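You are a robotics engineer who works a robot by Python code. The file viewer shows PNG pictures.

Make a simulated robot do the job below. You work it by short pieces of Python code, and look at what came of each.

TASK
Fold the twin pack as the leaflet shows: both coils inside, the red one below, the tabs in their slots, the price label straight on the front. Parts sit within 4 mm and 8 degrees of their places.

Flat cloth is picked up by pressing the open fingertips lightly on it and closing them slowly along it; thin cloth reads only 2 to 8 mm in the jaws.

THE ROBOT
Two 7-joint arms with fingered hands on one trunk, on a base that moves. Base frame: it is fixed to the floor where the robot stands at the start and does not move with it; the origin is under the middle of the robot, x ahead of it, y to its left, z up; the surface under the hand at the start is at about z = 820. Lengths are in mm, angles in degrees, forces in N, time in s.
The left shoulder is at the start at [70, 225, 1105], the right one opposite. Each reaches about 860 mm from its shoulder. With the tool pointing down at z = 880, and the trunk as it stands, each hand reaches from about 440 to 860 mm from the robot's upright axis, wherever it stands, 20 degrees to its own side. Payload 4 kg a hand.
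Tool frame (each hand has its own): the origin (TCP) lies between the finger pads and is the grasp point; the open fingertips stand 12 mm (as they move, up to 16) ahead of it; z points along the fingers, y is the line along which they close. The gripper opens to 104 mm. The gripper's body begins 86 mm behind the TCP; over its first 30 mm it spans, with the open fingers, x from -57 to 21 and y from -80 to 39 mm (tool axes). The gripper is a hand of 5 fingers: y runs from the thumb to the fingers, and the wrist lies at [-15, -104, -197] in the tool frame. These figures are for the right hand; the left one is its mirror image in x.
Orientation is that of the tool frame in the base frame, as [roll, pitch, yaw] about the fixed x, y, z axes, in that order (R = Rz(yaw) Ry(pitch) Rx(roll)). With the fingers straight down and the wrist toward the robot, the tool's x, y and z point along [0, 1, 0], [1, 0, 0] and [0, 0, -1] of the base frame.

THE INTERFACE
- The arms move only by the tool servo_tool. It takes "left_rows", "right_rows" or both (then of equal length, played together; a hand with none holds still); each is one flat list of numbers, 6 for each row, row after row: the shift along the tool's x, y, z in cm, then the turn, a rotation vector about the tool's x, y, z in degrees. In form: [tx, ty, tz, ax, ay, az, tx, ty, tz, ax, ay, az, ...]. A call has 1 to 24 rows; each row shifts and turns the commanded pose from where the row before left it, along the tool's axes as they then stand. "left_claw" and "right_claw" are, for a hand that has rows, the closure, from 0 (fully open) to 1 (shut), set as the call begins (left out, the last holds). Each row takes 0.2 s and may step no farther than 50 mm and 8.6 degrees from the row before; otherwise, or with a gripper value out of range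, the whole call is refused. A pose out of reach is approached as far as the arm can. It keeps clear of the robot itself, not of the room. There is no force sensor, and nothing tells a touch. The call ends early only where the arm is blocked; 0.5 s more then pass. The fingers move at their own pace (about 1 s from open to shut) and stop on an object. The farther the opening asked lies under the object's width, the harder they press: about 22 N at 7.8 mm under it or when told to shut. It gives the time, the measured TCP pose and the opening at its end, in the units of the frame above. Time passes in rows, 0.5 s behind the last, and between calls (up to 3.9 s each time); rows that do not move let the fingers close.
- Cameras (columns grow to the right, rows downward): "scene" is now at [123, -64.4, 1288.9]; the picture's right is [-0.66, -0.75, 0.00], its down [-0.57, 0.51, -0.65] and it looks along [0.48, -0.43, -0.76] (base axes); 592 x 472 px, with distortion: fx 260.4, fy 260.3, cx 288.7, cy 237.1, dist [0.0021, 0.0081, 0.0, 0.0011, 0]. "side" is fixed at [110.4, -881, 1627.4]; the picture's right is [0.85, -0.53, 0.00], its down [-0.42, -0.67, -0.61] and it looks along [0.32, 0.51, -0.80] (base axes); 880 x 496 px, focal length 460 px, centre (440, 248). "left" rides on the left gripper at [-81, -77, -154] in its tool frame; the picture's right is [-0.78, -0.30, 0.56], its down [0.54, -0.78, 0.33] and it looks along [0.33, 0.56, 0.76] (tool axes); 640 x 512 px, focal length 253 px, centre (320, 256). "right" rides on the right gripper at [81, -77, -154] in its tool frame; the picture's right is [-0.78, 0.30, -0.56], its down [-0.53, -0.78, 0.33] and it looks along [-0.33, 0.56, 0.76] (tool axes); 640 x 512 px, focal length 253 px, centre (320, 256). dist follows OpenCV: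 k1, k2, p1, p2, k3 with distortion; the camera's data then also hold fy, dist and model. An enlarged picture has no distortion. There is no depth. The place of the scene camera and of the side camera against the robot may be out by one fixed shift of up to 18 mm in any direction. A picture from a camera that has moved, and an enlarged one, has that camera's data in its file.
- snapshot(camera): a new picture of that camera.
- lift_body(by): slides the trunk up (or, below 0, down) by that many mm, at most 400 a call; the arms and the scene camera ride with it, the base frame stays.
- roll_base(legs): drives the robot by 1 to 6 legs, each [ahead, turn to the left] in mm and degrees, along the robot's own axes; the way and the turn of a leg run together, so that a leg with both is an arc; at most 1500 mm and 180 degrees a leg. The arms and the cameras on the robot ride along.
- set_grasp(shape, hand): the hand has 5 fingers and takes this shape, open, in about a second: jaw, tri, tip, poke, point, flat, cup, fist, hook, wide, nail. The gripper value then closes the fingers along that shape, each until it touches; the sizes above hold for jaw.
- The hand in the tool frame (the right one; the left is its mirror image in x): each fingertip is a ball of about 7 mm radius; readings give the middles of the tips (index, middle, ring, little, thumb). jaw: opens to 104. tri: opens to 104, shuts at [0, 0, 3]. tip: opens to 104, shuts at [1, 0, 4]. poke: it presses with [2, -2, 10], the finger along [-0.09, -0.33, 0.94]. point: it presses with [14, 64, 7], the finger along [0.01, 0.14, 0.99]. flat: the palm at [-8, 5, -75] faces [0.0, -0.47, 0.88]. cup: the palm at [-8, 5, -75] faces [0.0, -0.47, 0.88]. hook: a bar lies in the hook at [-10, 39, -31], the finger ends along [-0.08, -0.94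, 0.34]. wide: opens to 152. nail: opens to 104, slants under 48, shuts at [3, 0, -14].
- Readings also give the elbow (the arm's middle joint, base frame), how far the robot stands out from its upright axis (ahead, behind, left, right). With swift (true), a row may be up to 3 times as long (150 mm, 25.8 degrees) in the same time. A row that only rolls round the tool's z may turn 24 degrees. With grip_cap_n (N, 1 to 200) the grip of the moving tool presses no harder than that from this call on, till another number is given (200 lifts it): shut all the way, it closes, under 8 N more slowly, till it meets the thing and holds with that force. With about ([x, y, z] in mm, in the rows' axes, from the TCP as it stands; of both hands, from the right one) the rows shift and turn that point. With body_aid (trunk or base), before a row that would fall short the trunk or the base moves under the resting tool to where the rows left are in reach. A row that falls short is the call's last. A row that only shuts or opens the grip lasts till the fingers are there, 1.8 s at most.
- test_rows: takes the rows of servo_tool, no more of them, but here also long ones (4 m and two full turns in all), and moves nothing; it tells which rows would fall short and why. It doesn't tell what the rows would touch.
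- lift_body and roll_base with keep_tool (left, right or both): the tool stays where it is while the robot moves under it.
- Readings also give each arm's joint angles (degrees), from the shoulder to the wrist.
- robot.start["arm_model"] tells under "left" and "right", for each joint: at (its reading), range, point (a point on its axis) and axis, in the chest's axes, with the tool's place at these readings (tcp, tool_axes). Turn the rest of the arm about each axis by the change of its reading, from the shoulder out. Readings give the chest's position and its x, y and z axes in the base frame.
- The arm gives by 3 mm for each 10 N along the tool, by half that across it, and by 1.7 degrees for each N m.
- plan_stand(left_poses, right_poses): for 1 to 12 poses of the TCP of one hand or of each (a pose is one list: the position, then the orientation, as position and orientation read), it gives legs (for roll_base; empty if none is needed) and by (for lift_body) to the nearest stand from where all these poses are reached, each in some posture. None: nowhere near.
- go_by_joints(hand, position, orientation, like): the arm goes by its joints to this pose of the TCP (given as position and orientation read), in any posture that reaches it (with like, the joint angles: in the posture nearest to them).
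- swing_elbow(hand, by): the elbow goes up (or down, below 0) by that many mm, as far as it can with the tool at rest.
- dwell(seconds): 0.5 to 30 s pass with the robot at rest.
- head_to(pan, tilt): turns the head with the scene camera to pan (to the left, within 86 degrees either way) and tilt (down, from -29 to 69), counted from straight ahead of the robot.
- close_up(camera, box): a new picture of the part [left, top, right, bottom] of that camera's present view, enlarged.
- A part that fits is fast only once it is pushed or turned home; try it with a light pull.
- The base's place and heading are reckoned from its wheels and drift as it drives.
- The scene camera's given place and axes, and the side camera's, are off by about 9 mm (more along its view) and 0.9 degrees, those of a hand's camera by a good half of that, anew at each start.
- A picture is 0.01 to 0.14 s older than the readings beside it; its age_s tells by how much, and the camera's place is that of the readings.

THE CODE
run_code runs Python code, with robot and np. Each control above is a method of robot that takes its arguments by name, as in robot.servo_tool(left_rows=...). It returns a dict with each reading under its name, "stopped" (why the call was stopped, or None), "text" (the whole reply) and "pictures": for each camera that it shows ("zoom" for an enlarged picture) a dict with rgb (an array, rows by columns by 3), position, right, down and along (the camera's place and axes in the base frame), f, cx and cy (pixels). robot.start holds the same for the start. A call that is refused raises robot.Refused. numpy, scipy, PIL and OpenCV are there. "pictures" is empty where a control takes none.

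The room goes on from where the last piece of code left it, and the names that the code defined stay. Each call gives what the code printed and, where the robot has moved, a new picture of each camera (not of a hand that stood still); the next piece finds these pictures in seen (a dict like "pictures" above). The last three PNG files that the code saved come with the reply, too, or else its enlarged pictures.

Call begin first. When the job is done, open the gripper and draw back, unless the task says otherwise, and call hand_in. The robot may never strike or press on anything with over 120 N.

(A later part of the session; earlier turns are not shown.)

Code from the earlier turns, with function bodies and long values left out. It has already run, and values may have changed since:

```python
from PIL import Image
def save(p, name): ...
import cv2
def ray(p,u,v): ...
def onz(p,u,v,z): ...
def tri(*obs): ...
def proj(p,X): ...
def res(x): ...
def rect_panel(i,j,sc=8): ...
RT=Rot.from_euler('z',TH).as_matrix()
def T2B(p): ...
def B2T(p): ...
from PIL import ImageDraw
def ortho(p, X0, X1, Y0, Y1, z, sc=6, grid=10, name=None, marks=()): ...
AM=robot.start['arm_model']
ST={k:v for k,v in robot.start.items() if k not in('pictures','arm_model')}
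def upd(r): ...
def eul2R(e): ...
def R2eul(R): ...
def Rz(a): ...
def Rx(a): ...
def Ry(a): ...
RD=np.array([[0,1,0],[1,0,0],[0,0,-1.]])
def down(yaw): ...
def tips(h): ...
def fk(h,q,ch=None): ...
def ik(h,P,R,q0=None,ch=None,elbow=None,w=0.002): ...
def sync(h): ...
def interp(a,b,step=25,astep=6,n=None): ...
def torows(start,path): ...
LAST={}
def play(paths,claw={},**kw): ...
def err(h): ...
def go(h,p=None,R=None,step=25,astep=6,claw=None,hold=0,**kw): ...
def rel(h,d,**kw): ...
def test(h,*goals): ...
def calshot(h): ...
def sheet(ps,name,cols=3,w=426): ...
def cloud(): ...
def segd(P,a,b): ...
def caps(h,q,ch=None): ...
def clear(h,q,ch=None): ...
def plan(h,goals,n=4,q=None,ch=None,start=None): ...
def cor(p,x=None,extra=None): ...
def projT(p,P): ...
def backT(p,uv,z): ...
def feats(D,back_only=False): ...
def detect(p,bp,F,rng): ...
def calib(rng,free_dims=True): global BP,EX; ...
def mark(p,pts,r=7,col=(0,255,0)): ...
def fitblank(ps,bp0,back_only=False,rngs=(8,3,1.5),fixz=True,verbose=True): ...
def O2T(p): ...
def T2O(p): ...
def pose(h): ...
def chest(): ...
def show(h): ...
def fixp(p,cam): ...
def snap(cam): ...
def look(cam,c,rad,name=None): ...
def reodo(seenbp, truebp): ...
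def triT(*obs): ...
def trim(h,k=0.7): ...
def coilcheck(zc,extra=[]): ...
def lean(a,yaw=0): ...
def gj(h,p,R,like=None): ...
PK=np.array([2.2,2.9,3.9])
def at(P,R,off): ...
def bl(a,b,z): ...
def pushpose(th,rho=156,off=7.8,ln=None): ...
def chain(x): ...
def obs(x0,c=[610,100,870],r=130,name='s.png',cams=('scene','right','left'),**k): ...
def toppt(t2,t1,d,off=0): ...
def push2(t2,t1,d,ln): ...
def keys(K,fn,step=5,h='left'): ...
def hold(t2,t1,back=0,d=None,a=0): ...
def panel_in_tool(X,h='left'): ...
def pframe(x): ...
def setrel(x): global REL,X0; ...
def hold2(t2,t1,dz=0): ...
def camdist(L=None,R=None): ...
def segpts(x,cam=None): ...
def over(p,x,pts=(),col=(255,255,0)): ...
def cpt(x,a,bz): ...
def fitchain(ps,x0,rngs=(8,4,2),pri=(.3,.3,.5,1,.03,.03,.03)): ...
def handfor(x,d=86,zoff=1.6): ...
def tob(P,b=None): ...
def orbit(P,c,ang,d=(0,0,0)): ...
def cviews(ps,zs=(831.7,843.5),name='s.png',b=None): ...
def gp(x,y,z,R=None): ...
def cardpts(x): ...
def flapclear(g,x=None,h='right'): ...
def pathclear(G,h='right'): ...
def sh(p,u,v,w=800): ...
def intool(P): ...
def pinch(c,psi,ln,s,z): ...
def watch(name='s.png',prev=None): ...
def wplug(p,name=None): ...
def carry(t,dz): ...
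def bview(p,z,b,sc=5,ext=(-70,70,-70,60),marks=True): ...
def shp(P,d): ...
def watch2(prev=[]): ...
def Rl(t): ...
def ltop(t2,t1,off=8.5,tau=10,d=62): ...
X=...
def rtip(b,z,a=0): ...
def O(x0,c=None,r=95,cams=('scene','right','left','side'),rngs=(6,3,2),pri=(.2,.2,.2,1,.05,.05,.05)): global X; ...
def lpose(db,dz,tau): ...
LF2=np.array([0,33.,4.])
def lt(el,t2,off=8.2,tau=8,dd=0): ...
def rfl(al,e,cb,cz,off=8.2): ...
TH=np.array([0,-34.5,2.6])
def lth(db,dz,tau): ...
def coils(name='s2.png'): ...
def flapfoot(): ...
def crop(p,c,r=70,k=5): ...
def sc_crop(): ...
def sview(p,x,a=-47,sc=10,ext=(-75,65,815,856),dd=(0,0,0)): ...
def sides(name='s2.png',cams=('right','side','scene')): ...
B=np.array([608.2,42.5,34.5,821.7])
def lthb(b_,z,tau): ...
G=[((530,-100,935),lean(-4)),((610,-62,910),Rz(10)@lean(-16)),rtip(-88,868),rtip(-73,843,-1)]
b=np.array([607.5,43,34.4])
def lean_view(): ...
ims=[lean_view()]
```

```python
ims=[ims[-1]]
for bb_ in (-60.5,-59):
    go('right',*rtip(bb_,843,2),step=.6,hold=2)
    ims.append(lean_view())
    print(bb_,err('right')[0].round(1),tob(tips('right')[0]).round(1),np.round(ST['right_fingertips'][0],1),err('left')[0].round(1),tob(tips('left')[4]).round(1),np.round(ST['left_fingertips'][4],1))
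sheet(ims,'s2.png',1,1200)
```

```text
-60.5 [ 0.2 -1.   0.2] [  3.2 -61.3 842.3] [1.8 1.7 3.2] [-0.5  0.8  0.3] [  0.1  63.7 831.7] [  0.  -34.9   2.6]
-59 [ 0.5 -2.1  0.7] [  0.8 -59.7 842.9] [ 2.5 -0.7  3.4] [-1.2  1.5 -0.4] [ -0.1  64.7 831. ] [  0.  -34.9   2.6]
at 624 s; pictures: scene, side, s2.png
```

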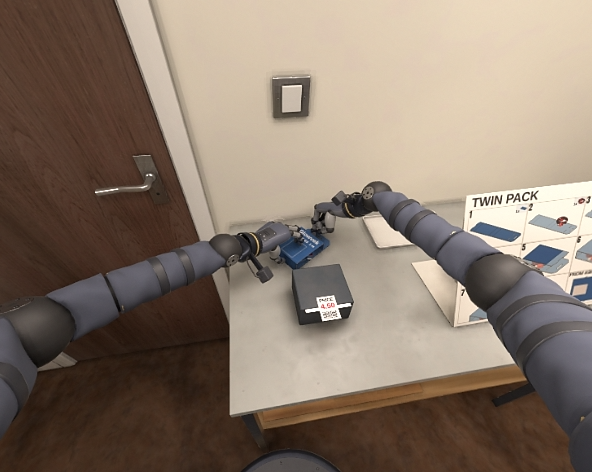

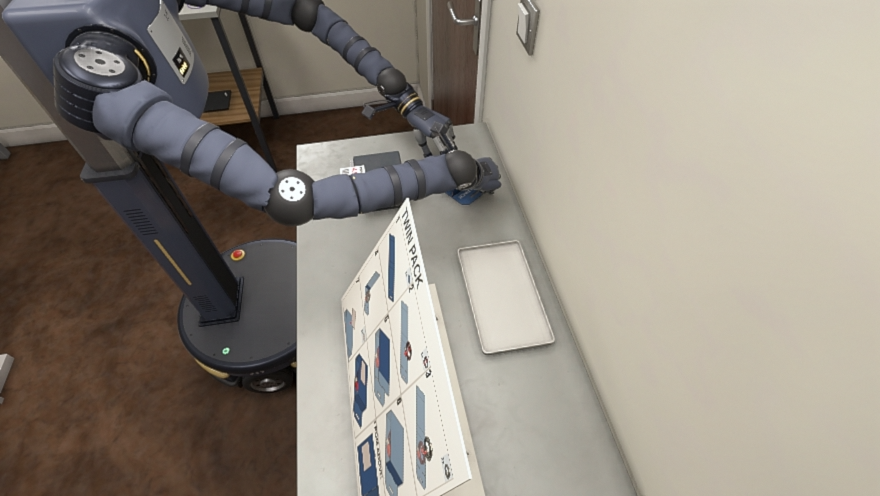

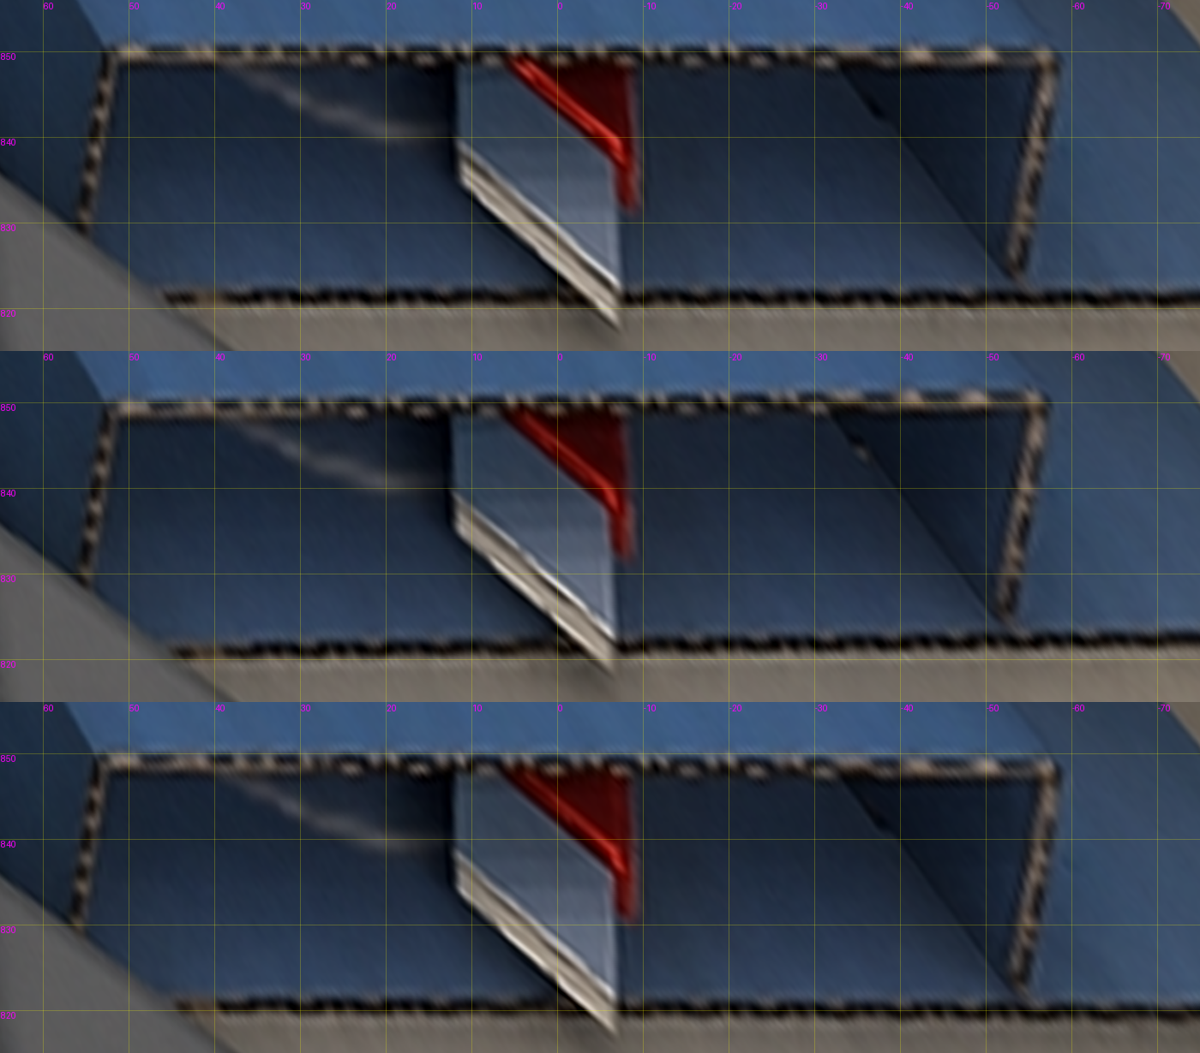

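```python
go('right',*rtip(-66,843,2),step=.8)
go('right',*rtip(-74,846,2),step=2)
go('left',*lthb(72,834,27),step=2)
go('left',*lthb(85,880,24),step=8)
import os;print([f for f in os.listdir('.') if f.endswith('.png')])
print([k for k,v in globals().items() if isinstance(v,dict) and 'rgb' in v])
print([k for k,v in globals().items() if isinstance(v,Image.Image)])
```

```text
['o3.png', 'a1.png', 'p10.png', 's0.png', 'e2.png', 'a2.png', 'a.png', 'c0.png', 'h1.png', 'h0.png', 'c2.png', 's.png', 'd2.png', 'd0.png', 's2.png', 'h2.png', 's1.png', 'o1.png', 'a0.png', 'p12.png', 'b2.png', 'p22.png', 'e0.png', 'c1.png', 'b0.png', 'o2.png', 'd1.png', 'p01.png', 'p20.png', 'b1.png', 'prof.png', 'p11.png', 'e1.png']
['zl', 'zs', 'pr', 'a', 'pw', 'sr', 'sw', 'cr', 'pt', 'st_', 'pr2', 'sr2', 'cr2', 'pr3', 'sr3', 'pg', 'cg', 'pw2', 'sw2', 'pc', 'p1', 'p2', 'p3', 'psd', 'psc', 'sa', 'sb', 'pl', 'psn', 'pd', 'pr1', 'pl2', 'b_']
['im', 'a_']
at 631 s; pictures: scene, right, left, side
```

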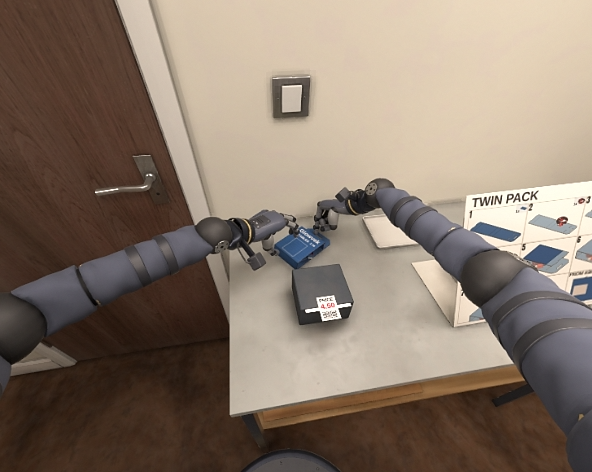

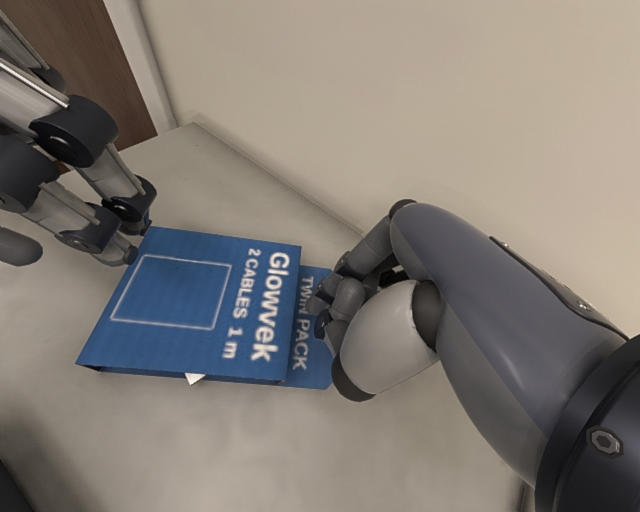

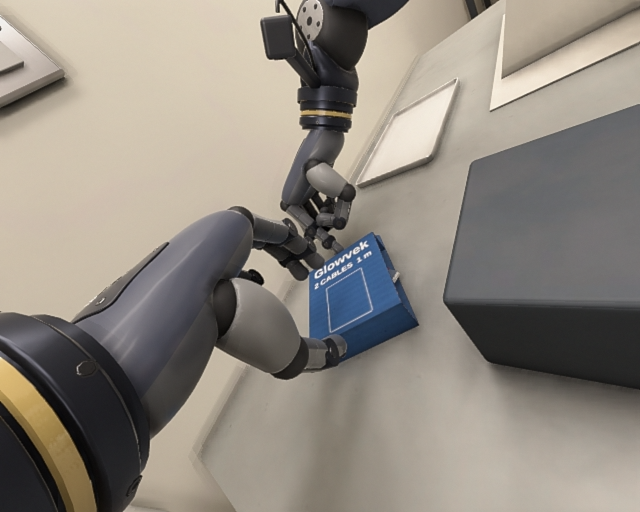

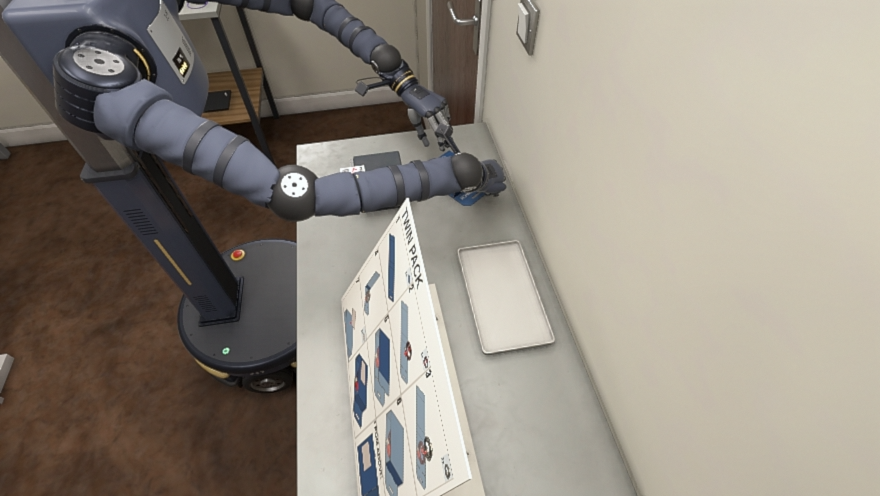

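```python
fs=['p01.png','p10.png','p11.png','p12.png','p20.png','p22.png']
sheet([Image.open(f).convert('RGB') for f in fs],'s.png',3,600)
print([Image.open(f).size for f in fs])
```

```text
[(1040, 669), (1040, 669), (1040, 669), (1040, 669), (1040, 669), (1040, 669)]
at 631 s; pictures: s.png
```

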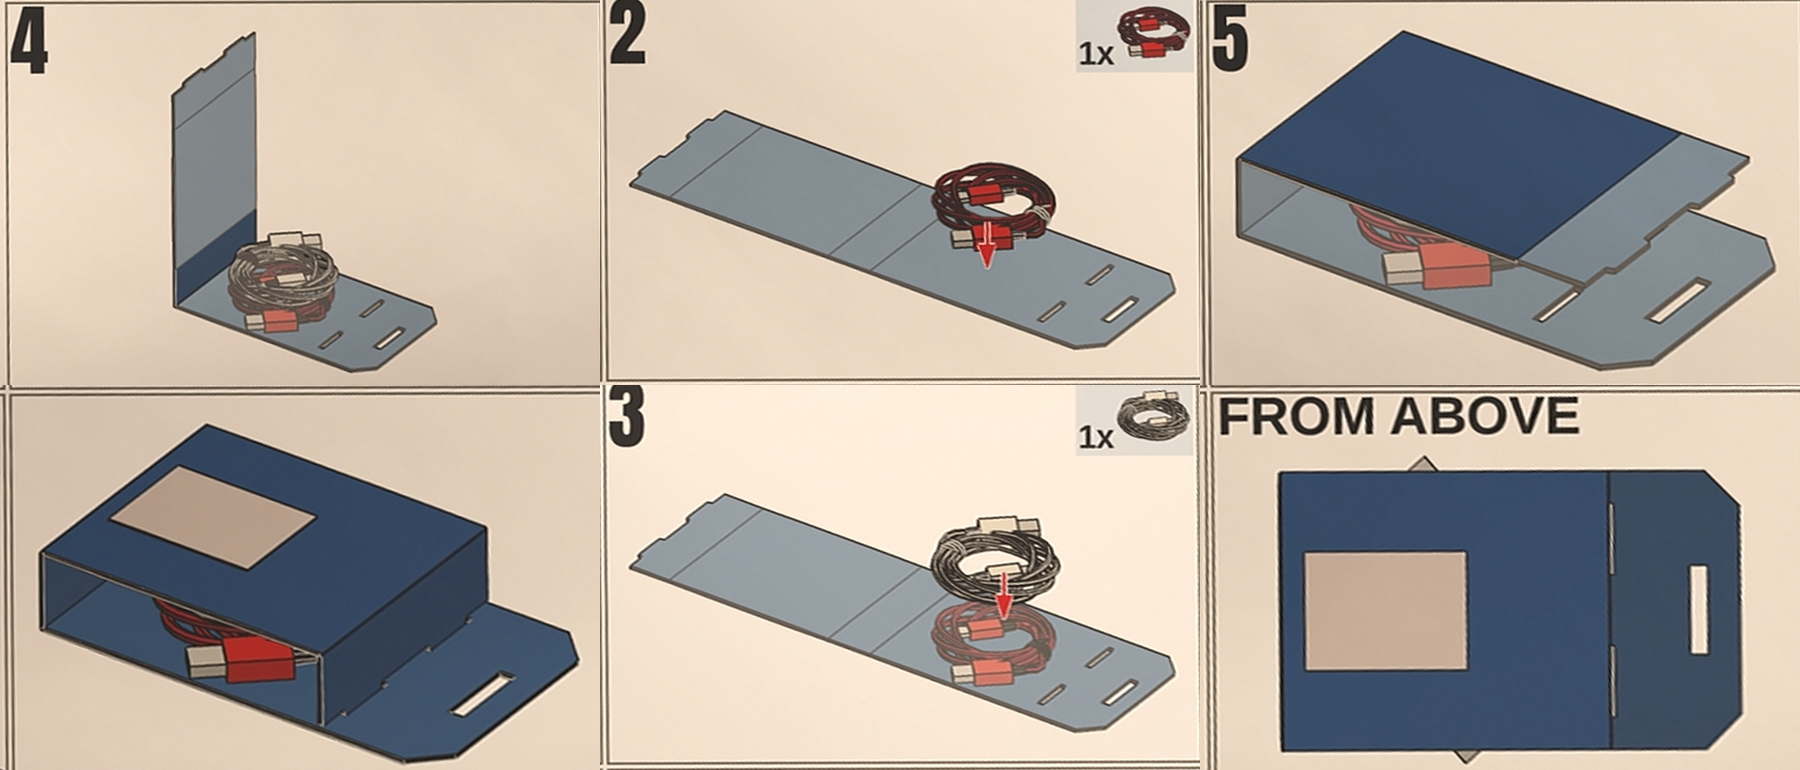

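```python
x0=X.copy();x0[:2]+=[-2,3];x0[4:7]=98.3,81.7,98.6
O(x0,cams=('scene','right','left'),rngs=(5,2.5,1.5),pri=(.3,.3,.3,5,1,1,1))
B=np.array([X[0]+.5,X[1]-.3,X[2],821.7]);print(B)
PT=np.array([14,63,0.])
def Rp(yaw,pit,ln): return Rz(yaw)@Rx(-ln)@Ry(-pit)@RD
def Le(lam,b_=-40,z=843,a=0): return at(bl(a,b_,z),Rz(B[2])@lean(lam),np.array([0,-.5,3.5]))
print(Rp(0,10,0).round(2))
for lam in (12,20):
    L=Le(lam);q,e,_=ik('left',*L,ST['left_joint angles'],None);print('L',lam,q.round(),round(e,1),clear('left',q))
for yaw in (10,20,30):
  for pit in (0,10):
    for ln in (-12,-20):
      g=at(bl(0,-66,829.2),Rp(yaw,pit,ln),PT);q,e,_=ik('right',*g,ST['right_joint angles'],None);cl=clear('right',q)
      dc=tob(g[0]+g[1]@[14+10.6,60,-22]);
      print(yaw,pit,ln,q.round(),round(e,1),{k:cl[k][0] for k in('leaflet','disp','table')},'cam',round(camdist(Le(20),g)),'disc',dc.round(0),'fist',(g[0]+g[1]@[-30,20,-12])[2].round())
```

```text
chain [608.9, 42.2, 34.1, -0.3, 98.3, 82.0, 99.2, -0.0] n [89, 71, 71] rms 0.61 cam [-0.1, 0.3, -0.6, 0.5, 1.1, -0.4, -0.2, -1.6, 0.9]
c1 [ 49.2 848.9] c3 [-60.8 848.8] tab [-56.1 819.6] R [  1.6 -74.1 843.2] L [ -9.5  22.6 905.4] [ -1.4  84.9 879.2]
[609.4  41.9  34.1 821.7]
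[[ 0.   1.   0.2]
 [ 1.   0.   0. ]
 [ 0.   0.2 -1. ]]
L 12 [ 70. -21. -90.  31.  35. -68. 105.] 14.3 {'leaflet': (203, 'cam'), 'disp': (54, 'wrist'), 'table': (72, 'palm'), 'wall': (121, 'palm'), 'stand': (262, 'cam')}
L 20 [ 68. -20. -86.  33.  28. -65. 110.] 0.0 {'leaflet': (208, 'cam'), 'disp': (47, 'wrist'), 'table': (66, 'palm'), 'wall': (121, 'palm'), 'stand': (266, 'cam')}
10 0 -12 [ 48.  40. -57.  82.  54. -50.  28.] 0.0 {'leaflet': 54, 'disp': 43, 'table': 51} cam 95 disc [ -0. -59. 853.] fist 832.0
10 0 -20 [ 48.  41. -59.  78.  66. -44.  22.] 0.0 {'leaflet': 37, 'disp': 49, 'table': 43} cam 81 disc [ -2. -63. 853.] fist 825.0
10 10 -12 [ 34.  37. -43.  86.  40. -44.  28.] 0.0 {'leaflet': 65, 'disp': 18, 'table': 40} cam 126 disc [ -4. -58. 852.] fist 824.0
10 10 -20 [ 35.  39. -45.  83.  51. -38.  25.] 0.0 {'leaflet': 49, 'disp': 25, 'table': 33} cam 115 disc [ -5. -61. 853.] fist 818.0
20 0 -12 [ 53.  41. -63.  75.  70. -46.   9.] 0.0 {'leaflet': 35, 'disp': 61, 'table': 51} cam 85 disc [ -2. -60. 853.] fist 832.0
20 0 -20 [ 53.  41. -62.  70.  84. -45.   0.] 0.0 {'leaflet': 19, 'disp': 70, 'table': 44} cam 73 disc [ -2. -63. 853.] fist 825.0
20 10 -12 [ 43.  42. -55.  80.  61. -36.  11.] 0.0 {'leaflet': 36, 'disp': 40, 'table': 40} cam 116 disc [ -5. -59. 852.] fist 824.0
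20 10 -20 [ 45.  43. -59.  76.  79. -32.   3.] 0.0 {'leaflet': 20, 'disp': 47, 'table': 33} cam 107 disc [ -6. -62. 853.] fist 818.0
30 0 -12 [ 56.  39. -64.  67.  84. -48. -12.] 0.0 {'leaflet': 21, 'disp': 70, 'table': 51} cam 77 disc [ -3. -60. 853.] fist 832.0
30 0 -20 [ 55.  37. -60.  59.  94. -52. -21.] 0.0 {'leaflet': 9, 'disp': 79, 'table': 44} cam 68 disc [ -3. -63. 853.] fist 825.0
30 10 -12 [ 49.  42. -60.  72.  85. -36. -15.] 0.0 {'leaflet': 14, 'disp': 45, 'table': 40} cam 110 disc [ -6. -60. 852.] fist 824.0
30 10 -20 [ 47.  40. -55.  65.  96. -41. -24.] 0.0 {'leaflet': 4, 'disp': 54, 'table': 32} cam 102 disc [ -7. -63. 853.] fist 818.0
at 631 s; pictures: s.png
```

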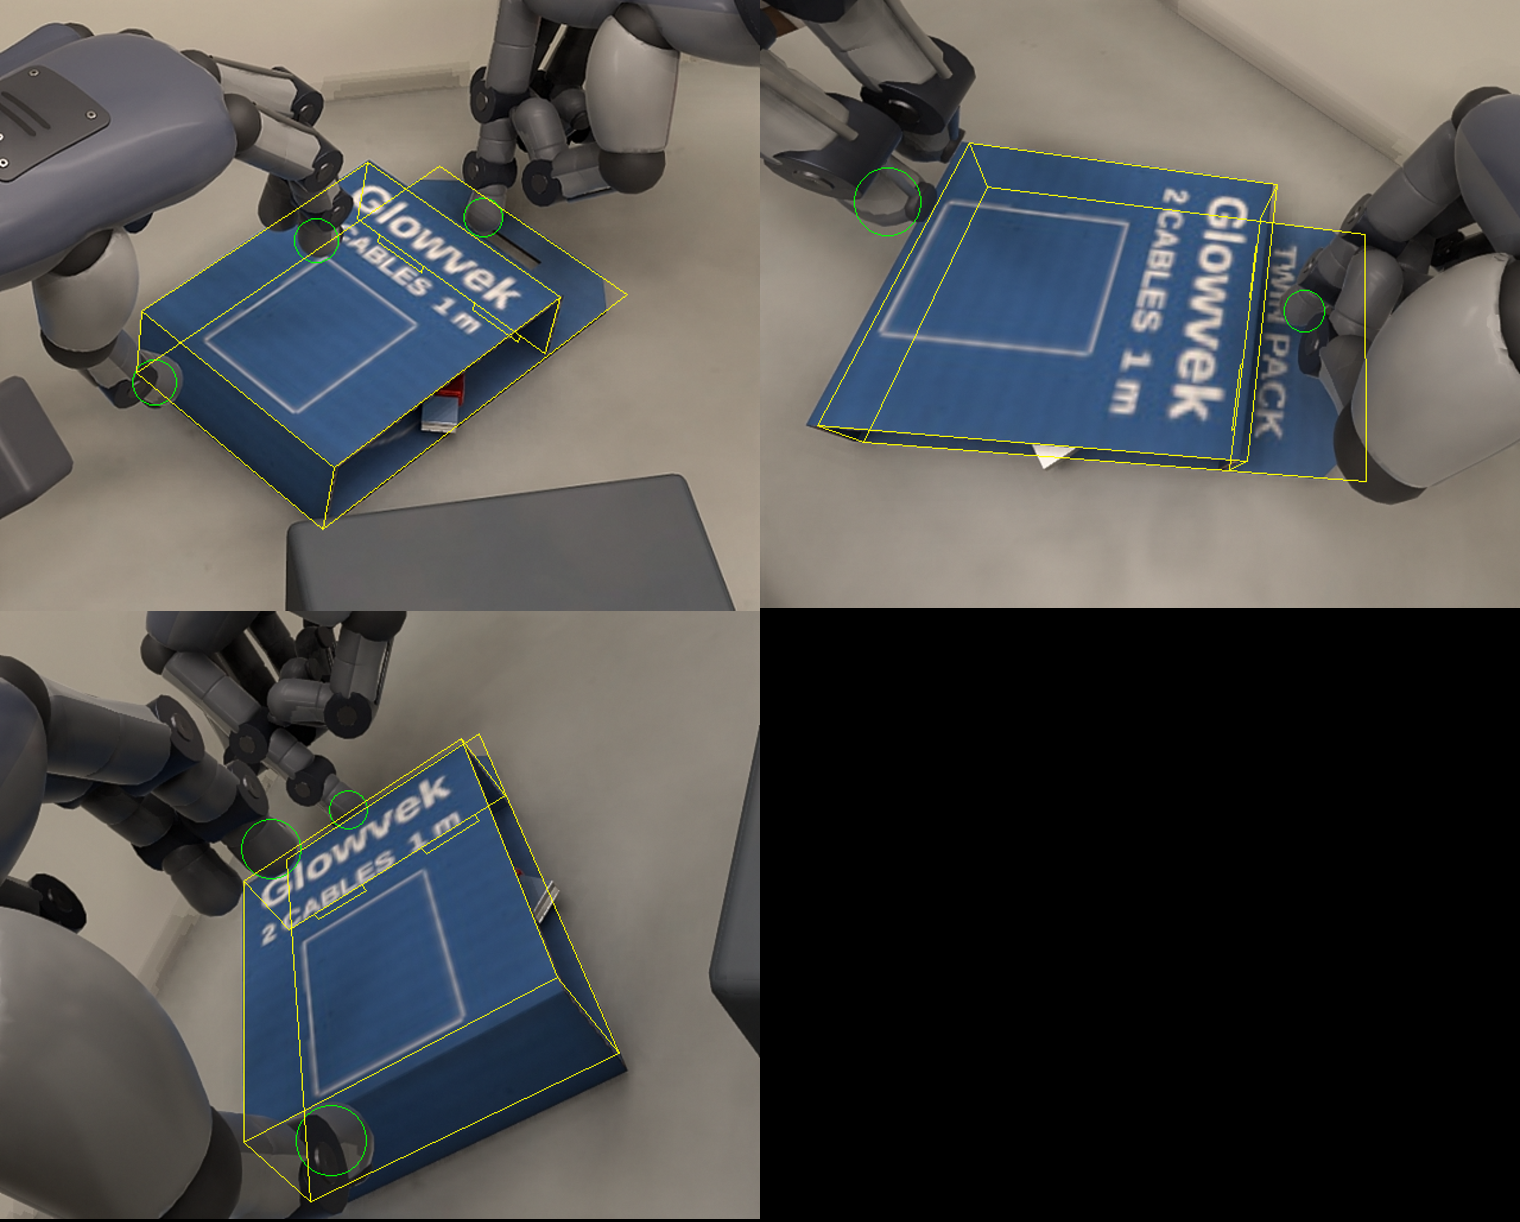

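```python
import inspect
print(B, X)
show('left'); show('right')
```

```text
[609.4  41.9  34.1 821.7] [608.9  42.2  34.1  -0.3  98.3  82.   99.2  -0. ]
left p [578.   87.4 895.7] y [0.519, -0.749, 0.412] z [0.23, -0.341, -0.911] w 52.5 elb [ 316.6  496.4 1070.4] q [ 64.5  22.8 -82.3  81.1  59.  -22.9   9.7]
right p [652.4 -21.  845.9] y [0.937, 0.349, -0.005] z [-0.156, 0.408, -0.9] w 0.0 elb [ 289.5 -196.  1067.1] q [ 60.6  26.9 -59.2  45.4  94.1 -51.1 -13.7]
at 631 s; pictures: none, as the robot has not moved
```

```python
ps=[snap(c) for c in ('scene','side','left','right')]
sheet([Image.fromarray(p['rgb'].astype(np.uint8)) for p in ps],'all.png',2,800)
import os
print([f for f in os.listdir('.') if f.endswith('.png')])
ims=[Image.open(f) for f in ('p01.png','p10.png','p11.png','p12.png','p20.png','p22.png')]
print([i.size for i in ims])
sheet(ims,'leaf.png',3,620)
print(os.getcwd())
```

```text
['o3.png', 'a1.png', 'p10.png', 's0.png', 'e2.png', 'a2.png', 'a.png', 'c0.png', 'h1.png', 'h0.png', 'c2.png', 's.png', 'd2.png', 'd0.png', 's2.png', 'h2.png', 's1.png', 'o1.png', 'a0.png', 'p12.png', 'b2.png', 'p22.png', 'e0.png', 'all.png', 'c1.png', 'b0.png', 'o2.png', 'd1.png', 'p01.png', 'p20.png', 'b1.png', 'prof.png', 'p11.png', 'e1.png']
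[(1040, 669), (1040, 669), (1040, 669), (1040, 669), (1040, 669), (1040, 669)]
/workdir/runs/start0
at 631 s; pictures: all.png, leaf.png
```

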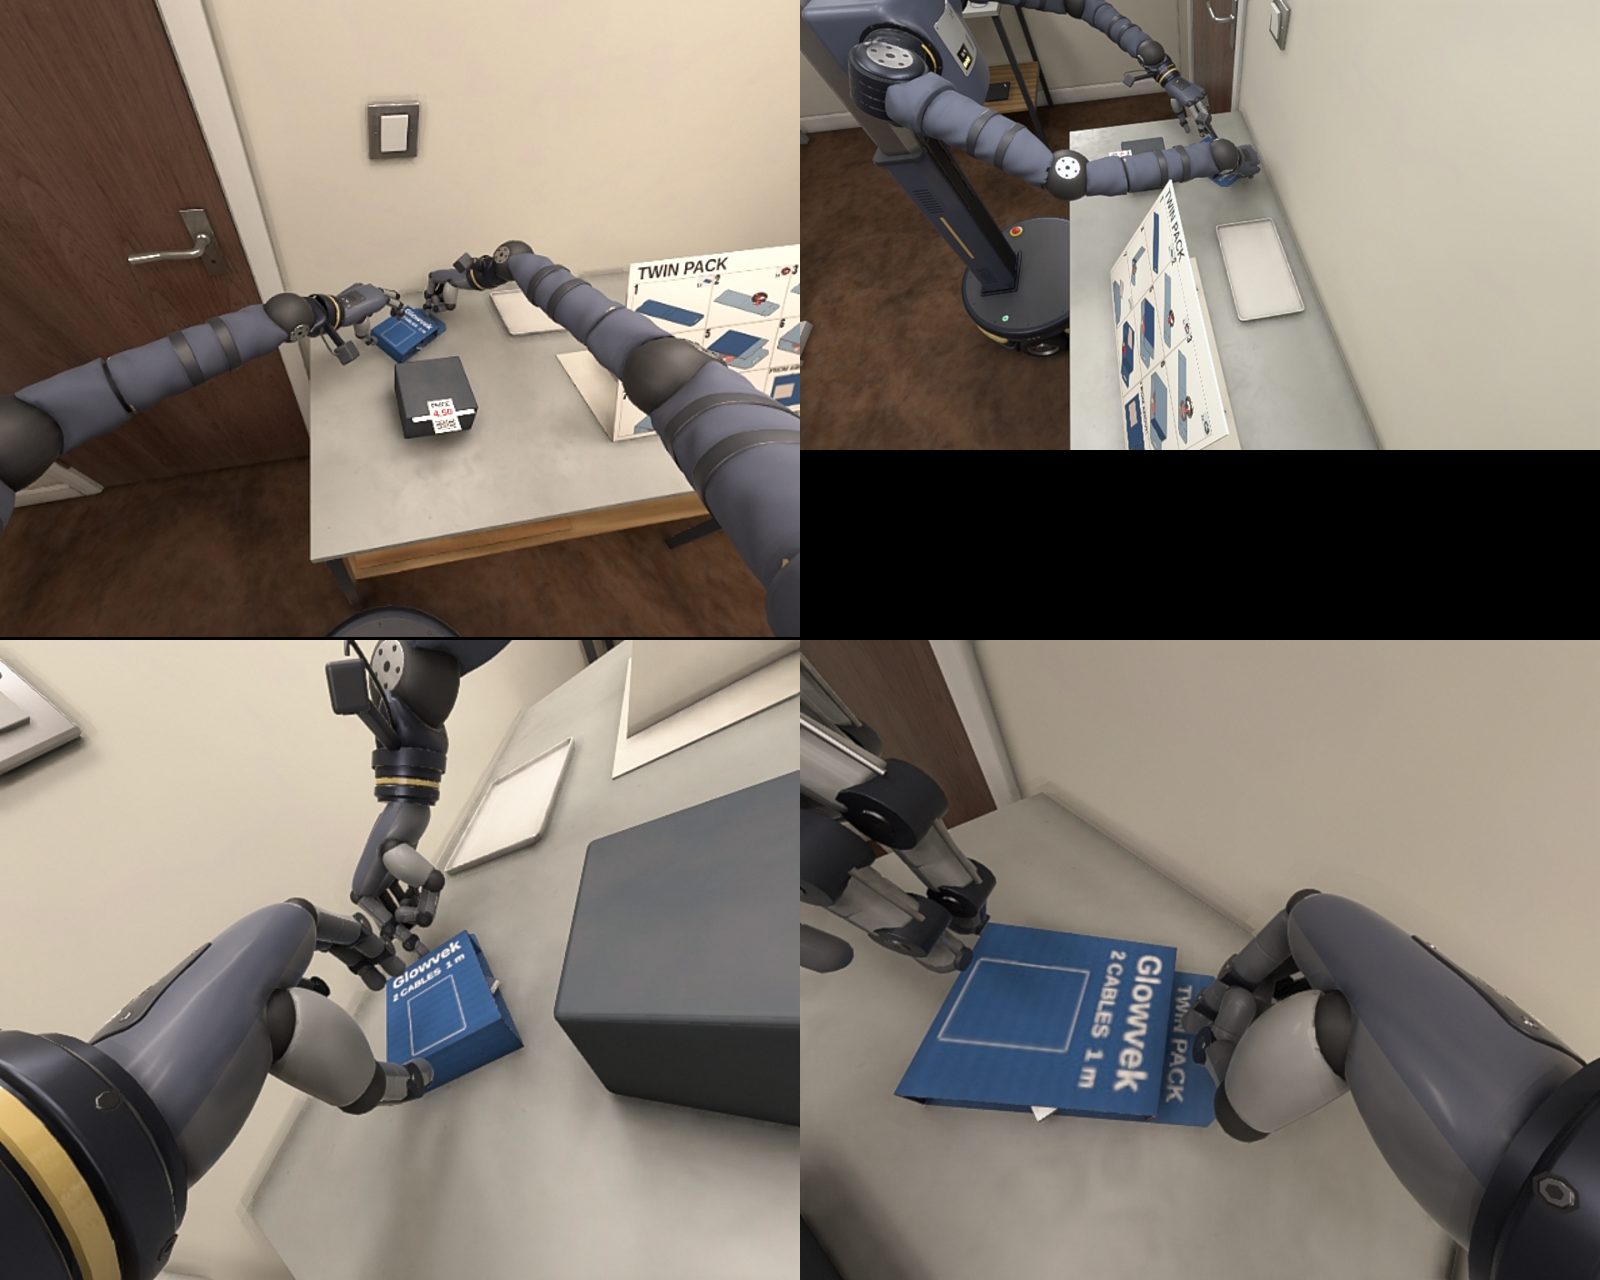

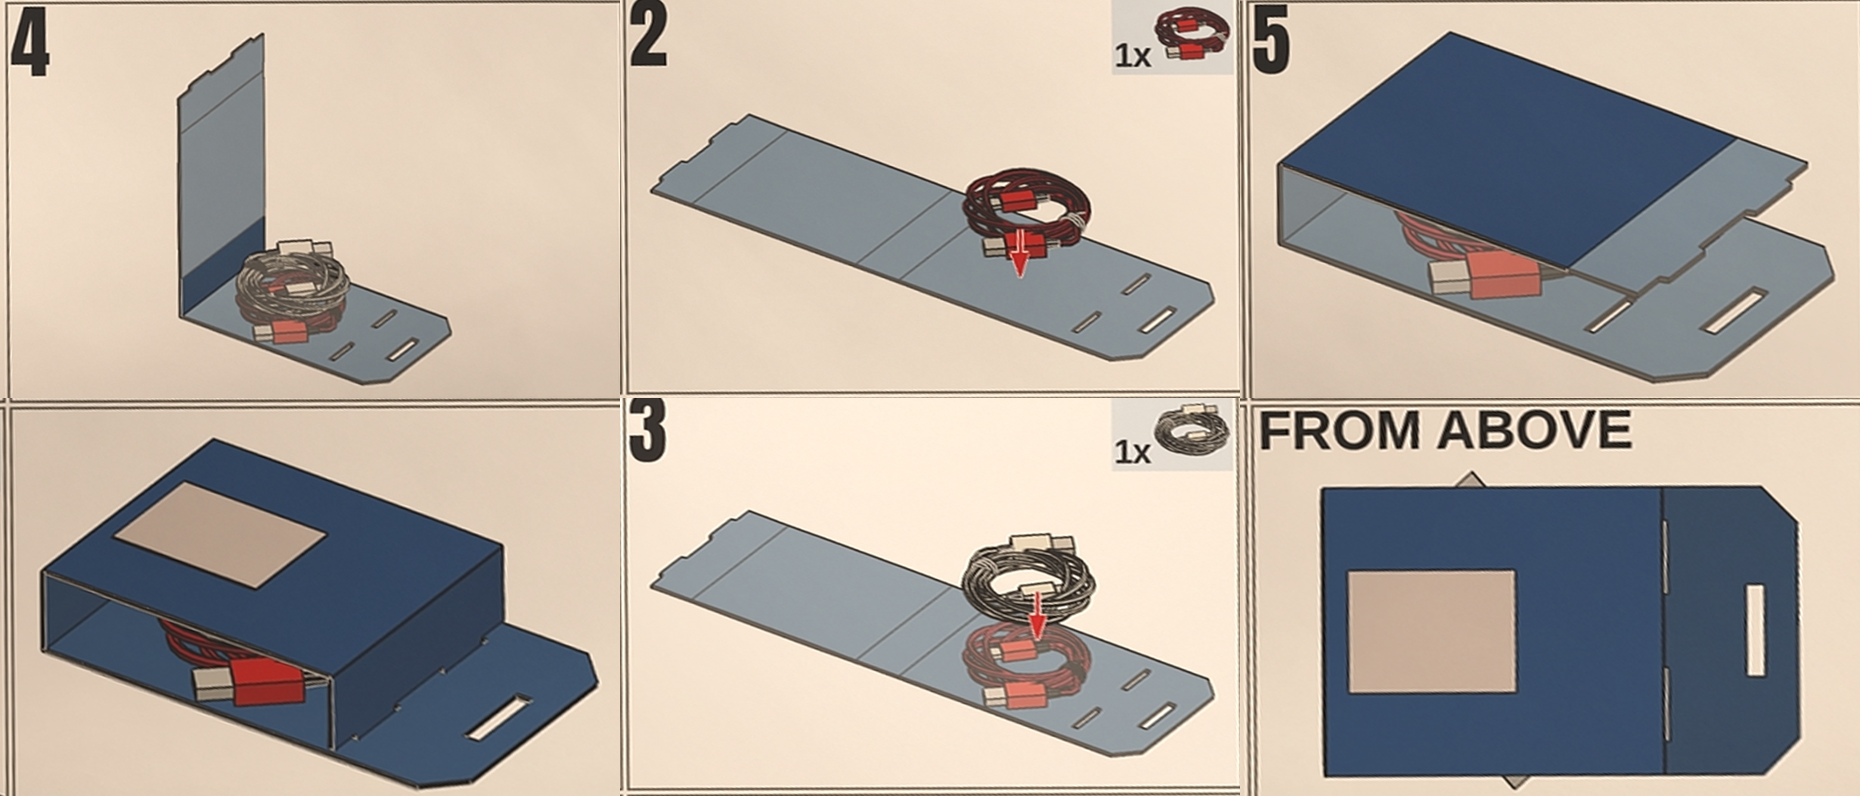

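```python
B0=B.copy()
for yaw in (0,10,20,26):
    for cx,cy in ((608,42),):
        B=np.array([cx,cy,yaw,821.7])
        for lam in (15,25,35):
            P,R=Le(lam)
            q,e,pts=ik('left',P,R,np.array([50,20,-60,50,70,-30,60.]))
            print(yaw,lam,np.round(q),round(e,1),np.round(pts[3]),clear('left',q))
B=B0.copy()
print(AM['left']['range'],AM['right']['range'])
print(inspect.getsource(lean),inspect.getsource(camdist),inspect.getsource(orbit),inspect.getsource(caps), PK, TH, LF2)
```

```text
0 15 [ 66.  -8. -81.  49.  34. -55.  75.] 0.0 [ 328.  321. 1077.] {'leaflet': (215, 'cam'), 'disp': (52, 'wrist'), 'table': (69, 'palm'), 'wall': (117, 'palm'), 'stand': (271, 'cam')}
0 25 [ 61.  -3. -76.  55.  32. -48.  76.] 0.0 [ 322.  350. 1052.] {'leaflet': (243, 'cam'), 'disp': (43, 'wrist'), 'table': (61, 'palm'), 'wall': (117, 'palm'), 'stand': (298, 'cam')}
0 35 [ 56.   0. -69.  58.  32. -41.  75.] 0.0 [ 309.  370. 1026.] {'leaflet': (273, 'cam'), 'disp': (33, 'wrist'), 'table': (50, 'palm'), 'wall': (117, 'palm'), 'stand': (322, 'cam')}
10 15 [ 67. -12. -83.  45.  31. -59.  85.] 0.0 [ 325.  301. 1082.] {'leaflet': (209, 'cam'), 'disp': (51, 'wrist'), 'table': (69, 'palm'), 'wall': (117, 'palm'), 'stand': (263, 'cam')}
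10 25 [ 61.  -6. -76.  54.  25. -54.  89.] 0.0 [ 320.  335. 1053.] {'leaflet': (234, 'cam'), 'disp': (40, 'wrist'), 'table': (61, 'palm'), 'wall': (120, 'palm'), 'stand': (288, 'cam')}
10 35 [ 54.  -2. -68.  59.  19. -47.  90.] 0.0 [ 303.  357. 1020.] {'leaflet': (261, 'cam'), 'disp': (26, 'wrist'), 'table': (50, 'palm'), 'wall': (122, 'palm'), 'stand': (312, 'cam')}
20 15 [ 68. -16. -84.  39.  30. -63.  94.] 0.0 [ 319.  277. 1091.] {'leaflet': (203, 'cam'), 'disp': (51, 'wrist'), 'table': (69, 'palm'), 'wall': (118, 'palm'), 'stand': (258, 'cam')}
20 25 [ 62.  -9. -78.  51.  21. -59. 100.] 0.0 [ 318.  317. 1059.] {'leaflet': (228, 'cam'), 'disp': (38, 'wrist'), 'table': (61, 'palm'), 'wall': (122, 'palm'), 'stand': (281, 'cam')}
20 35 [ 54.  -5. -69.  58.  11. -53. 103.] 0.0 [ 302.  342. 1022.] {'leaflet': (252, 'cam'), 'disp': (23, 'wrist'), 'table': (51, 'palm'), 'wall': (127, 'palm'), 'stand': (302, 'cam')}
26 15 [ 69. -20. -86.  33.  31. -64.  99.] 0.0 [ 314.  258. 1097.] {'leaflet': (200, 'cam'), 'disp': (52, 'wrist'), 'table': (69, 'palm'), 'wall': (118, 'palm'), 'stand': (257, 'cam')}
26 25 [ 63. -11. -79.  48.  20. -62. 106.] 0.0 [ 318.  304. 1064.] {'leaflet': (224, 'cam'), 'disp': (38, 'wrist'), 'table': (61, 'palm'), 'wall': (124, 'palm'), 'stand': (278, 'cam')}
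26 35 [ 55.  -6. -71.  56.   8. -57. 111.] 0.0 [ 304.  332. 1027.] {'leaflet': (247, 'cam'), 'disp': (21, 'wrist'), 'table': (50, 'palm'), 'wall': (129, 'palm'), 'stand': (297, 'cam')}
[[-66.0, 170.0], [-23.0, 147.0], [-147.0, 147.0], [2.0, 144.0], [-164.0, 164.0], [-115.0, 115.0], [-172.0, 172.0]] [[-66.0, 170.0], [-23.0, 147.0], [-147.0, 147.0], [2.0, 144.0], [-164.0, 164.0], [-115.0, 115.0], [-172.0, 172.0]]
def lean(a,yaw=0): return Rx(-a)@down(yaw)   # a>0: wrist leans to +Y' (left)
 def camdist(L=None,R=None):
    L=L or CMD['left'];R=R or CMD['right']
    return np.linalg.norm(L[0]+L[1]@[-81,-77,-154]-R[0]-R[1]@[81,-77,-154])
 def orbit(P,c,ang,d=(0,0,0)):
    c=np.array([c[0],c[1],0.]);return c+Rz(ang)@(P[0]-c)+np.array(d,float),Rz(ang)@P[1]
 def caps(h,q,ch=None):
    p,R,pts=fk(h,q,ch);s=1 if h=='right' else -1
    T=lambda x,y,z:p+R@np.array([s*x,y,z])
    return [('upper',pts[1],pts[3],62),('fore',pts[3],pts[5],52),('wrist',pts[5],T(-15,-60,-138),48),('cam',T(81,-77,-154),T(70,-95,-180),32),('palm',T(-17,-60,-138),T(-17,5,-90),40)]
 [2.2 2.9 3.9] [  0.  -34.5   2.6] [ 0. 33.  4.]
at 631 s; pictures: none, as the robot has not moved
```

```python
def ssd(a,b,c,d,n=12):
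    t=np.linspace(0,1,n)[:,None];P=a+(b-a)*t
    return segd(P,c,d)
def handhand(ql,qr):
    m=[]
    for n1,a,b,r1 in caps('left',ql)[1:]:
        for n2,c,d,r2 in caps('right',qr)[1:]:
            m.append((round(ssd(a,b,c,d)-r1-r2),n1,n2))
    return min(m)
res=[]
for yaw in (0,10,20):
    B=np.array([608,42,yaw,821.7])
    Ls={}
    for lam in (25,35,42):
        P,R=Le(lam);q,e,_=ik('left',P,R,np.array([50,20,-60,50,70,-30,60.]));Ls[lam]=(q,clear('left',q))
    for ry in (0,15,30,45):
        for ln in (-20,-28,-36):
            R=Rz(ry)@lean(ln);P,R=at(bl(0,-68,828.6),R,PK)
            q,e,_=ik('right',P,R);c=clear('right',q)
            for lam in Ls:
                hh=handhand(Ls[lam][0],q)
                res.append((min(hh[0],c['leaflet'][0],c['disp'][0],Ls[lam][1]['disp'][0]),yaw,lam,ry,ln,round(e,1),hh,c['leaflet'],c['disp'],Ls[lam][1]['disp'],np.round(q)))
B=B0.copy()
res.sort(key=lambda r:-r[0])
for r in res[:18]: print(r)
```

```text
(33, 0, 35, 45, -28, np.float64(0.0), (51, 'cam', 'cam'), (48, 'fore'), (103, 'cam'), (33, 'wrist'), array([ 64.,  19., -54.,  23., 103., -73., -50.]))
(33, 0, 25, 45, -36, np.float64(11.5), (33, 'cam', 'cam'), (57, 'fore'), (109, 'cam'), (43, 'wrist'), array([ 68.,  14., -62.,   7., 115., -77., -56.]))
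(33, 0, 35, 45, -36, np.float64(11.5), (63, 'cam', 'cam'), (57, 'fore'), (109, 'cam'), (33, 'wrist'), array([ 68.,  14., -62.,   7., 115., -77., -56.]))
(32, 0, 35, 45, -20, np.float64(0.0), (32, 'cam', 'cam'), (36, 'fore'), (90, 'cam'), (33, 'wrist'), array([ 60.,  27., -58.,  42.,  99., -64., -41.]))
(29, 0, 42, 45, -20, np.float64(0.0), (52, 'cam', 'cam'), (36, 'fore'), (90, 'cam'), (29, 'wrist'), array([ 60.,  27., -58.,  42.,  99., -64., -41.]))
(29, 0, 42, 45, -28, np.float64(0.0), (70, 'palm', 'palm'), (48, 'fore'), (103, 'cam'), (29, 'wrist'), array([ 64.,  19., -54.,  23., 103., -73., -50.]))
(29, 0, 42, 45, -36, np.float64(11.5), (75, 'palm', 'palm'), (57, 'fore'), (109, 'cam'), (29, 'wrist'), array([ 68.,  14., -62.,   7., 115., -77., -56.]))
(27, 0, 42, 30, -20, np.float64(0.0), (32, 'cam', 'cam'), (27, 'fore'), (84, 'cam'), (29, 'wrist'), array([ 57.,  34., -61.,  59.,  92., -52., -17.]))
(26, 10, 35, 30, -36, np.float64(0.0), (44, 'cam', 'cam'), (30, 'fore'), (108, 'cam'), (26, 'wrist'), array([ 59.,  23., -51.,  30., 106., -65., -35.]))
(26, 10, 35, 45, -28, np.float64(3.0), (37, 'cam', 'cam'), (68, 'fore'), (106, 'cam'), (26, 'wrist'), array([ 69.,  12., -54.,   7., 104., -74., -57.]))
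(26, 10, 35, 45, -36, np.float64(18.6), (46, 'cam', 'cam'), (60, 'fore'), (110, 'cam'), (26, 'wrist'), array([ 68.,  14., -63.,   7., 117., -76., -55.]))
(23, 20, 35, 30, -36, np.float64(0.0), (32, 'cam', 'cam'), (46, 'fore'), (113, 'cam'), (23, 'wrist'), array([ 63.,  18., -50.,  19., 105., -67., -40.]))
(23, 20, 35, 45, -36, np.float64(25.3), (27, 'cam', 'cam'), (64, 'fore'), (111, 'cam'), (23, 'wrist'), array([ 69.,  13., -61.,   7., 114., -74., -55.]))
(22, 0, 42, 0, -36, np.float64(0.0), (39, 'cam', 'cam'), (22, 'fore'), (57, 'wrist'), (29, 'wrist'), array([ 46.,  41., -57.,  73.,  79., -35.,  25.]))
(21, 0, 25, 45, -28, np.float64(0.0), (21, 'cam', 'cam'), (48, 'fore'), (103, 'cam'), (43, 'wrist'), array([ 64.,  19., -54.,  23., 103., -73., -50.]))
(21, 10, 35, 30, -28, np.float64(0.0), (21, 'cam', 'cam'), (27, 'fore'), (97, 'cam'), (26, 'wrist'), array([ 58.,  28., -56.,  44., 100., -58., -27.]))
(20, 0, 42, 15, -28, np.float64(0.0), (35, 'cam', 'cam'), (20, 'fore'), (74, 'wrist'), (29, 'wrist'), array([ 53.,  38., -60.,  65.,  89., -44.,   2.]))
(20, 0, 35, 30, -28, np.float64(0.0), (33, 'cam', 'cam'), (20, 'fore'), (93, 'cam'), (33, 'wrist'), array([ 56.,  31., -56.,  50., 100., -57., -25.]))
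at 631 s; pictures: none, as the robot has not moved
```

```python
go('right',*rtip(-87.5,840,-9),step=6)
O(X)
print(X, tob(tips('right')[0],X))
```

```text
chain [608.7, 42.2, 34.0, -0.3, 98.8, 81.4, 101.5, -0.2] n [93, 80, 74, 11] rms 0.65 cam [-0.2, 0.4, -0.5, -0.4, 1.1, -0.1, 0.0, -1.7, 0.7, 0.1, 0.0, 0.1]
c1 [ 48.9 848.9] c3 [-61.1 849.1] tab [-55.2 820.1] R [ -9.8 -89.7 838.4] L [ -9.3  22.2 905.3] [ -1.2  84.5 879.1]
[608.7  42.2  34.   -0.3  98.8  81.4 101.5  -0.2] [ -9.8 -89.7 838.4]
at 632 s; pictures: scene, right, side, s.png
```

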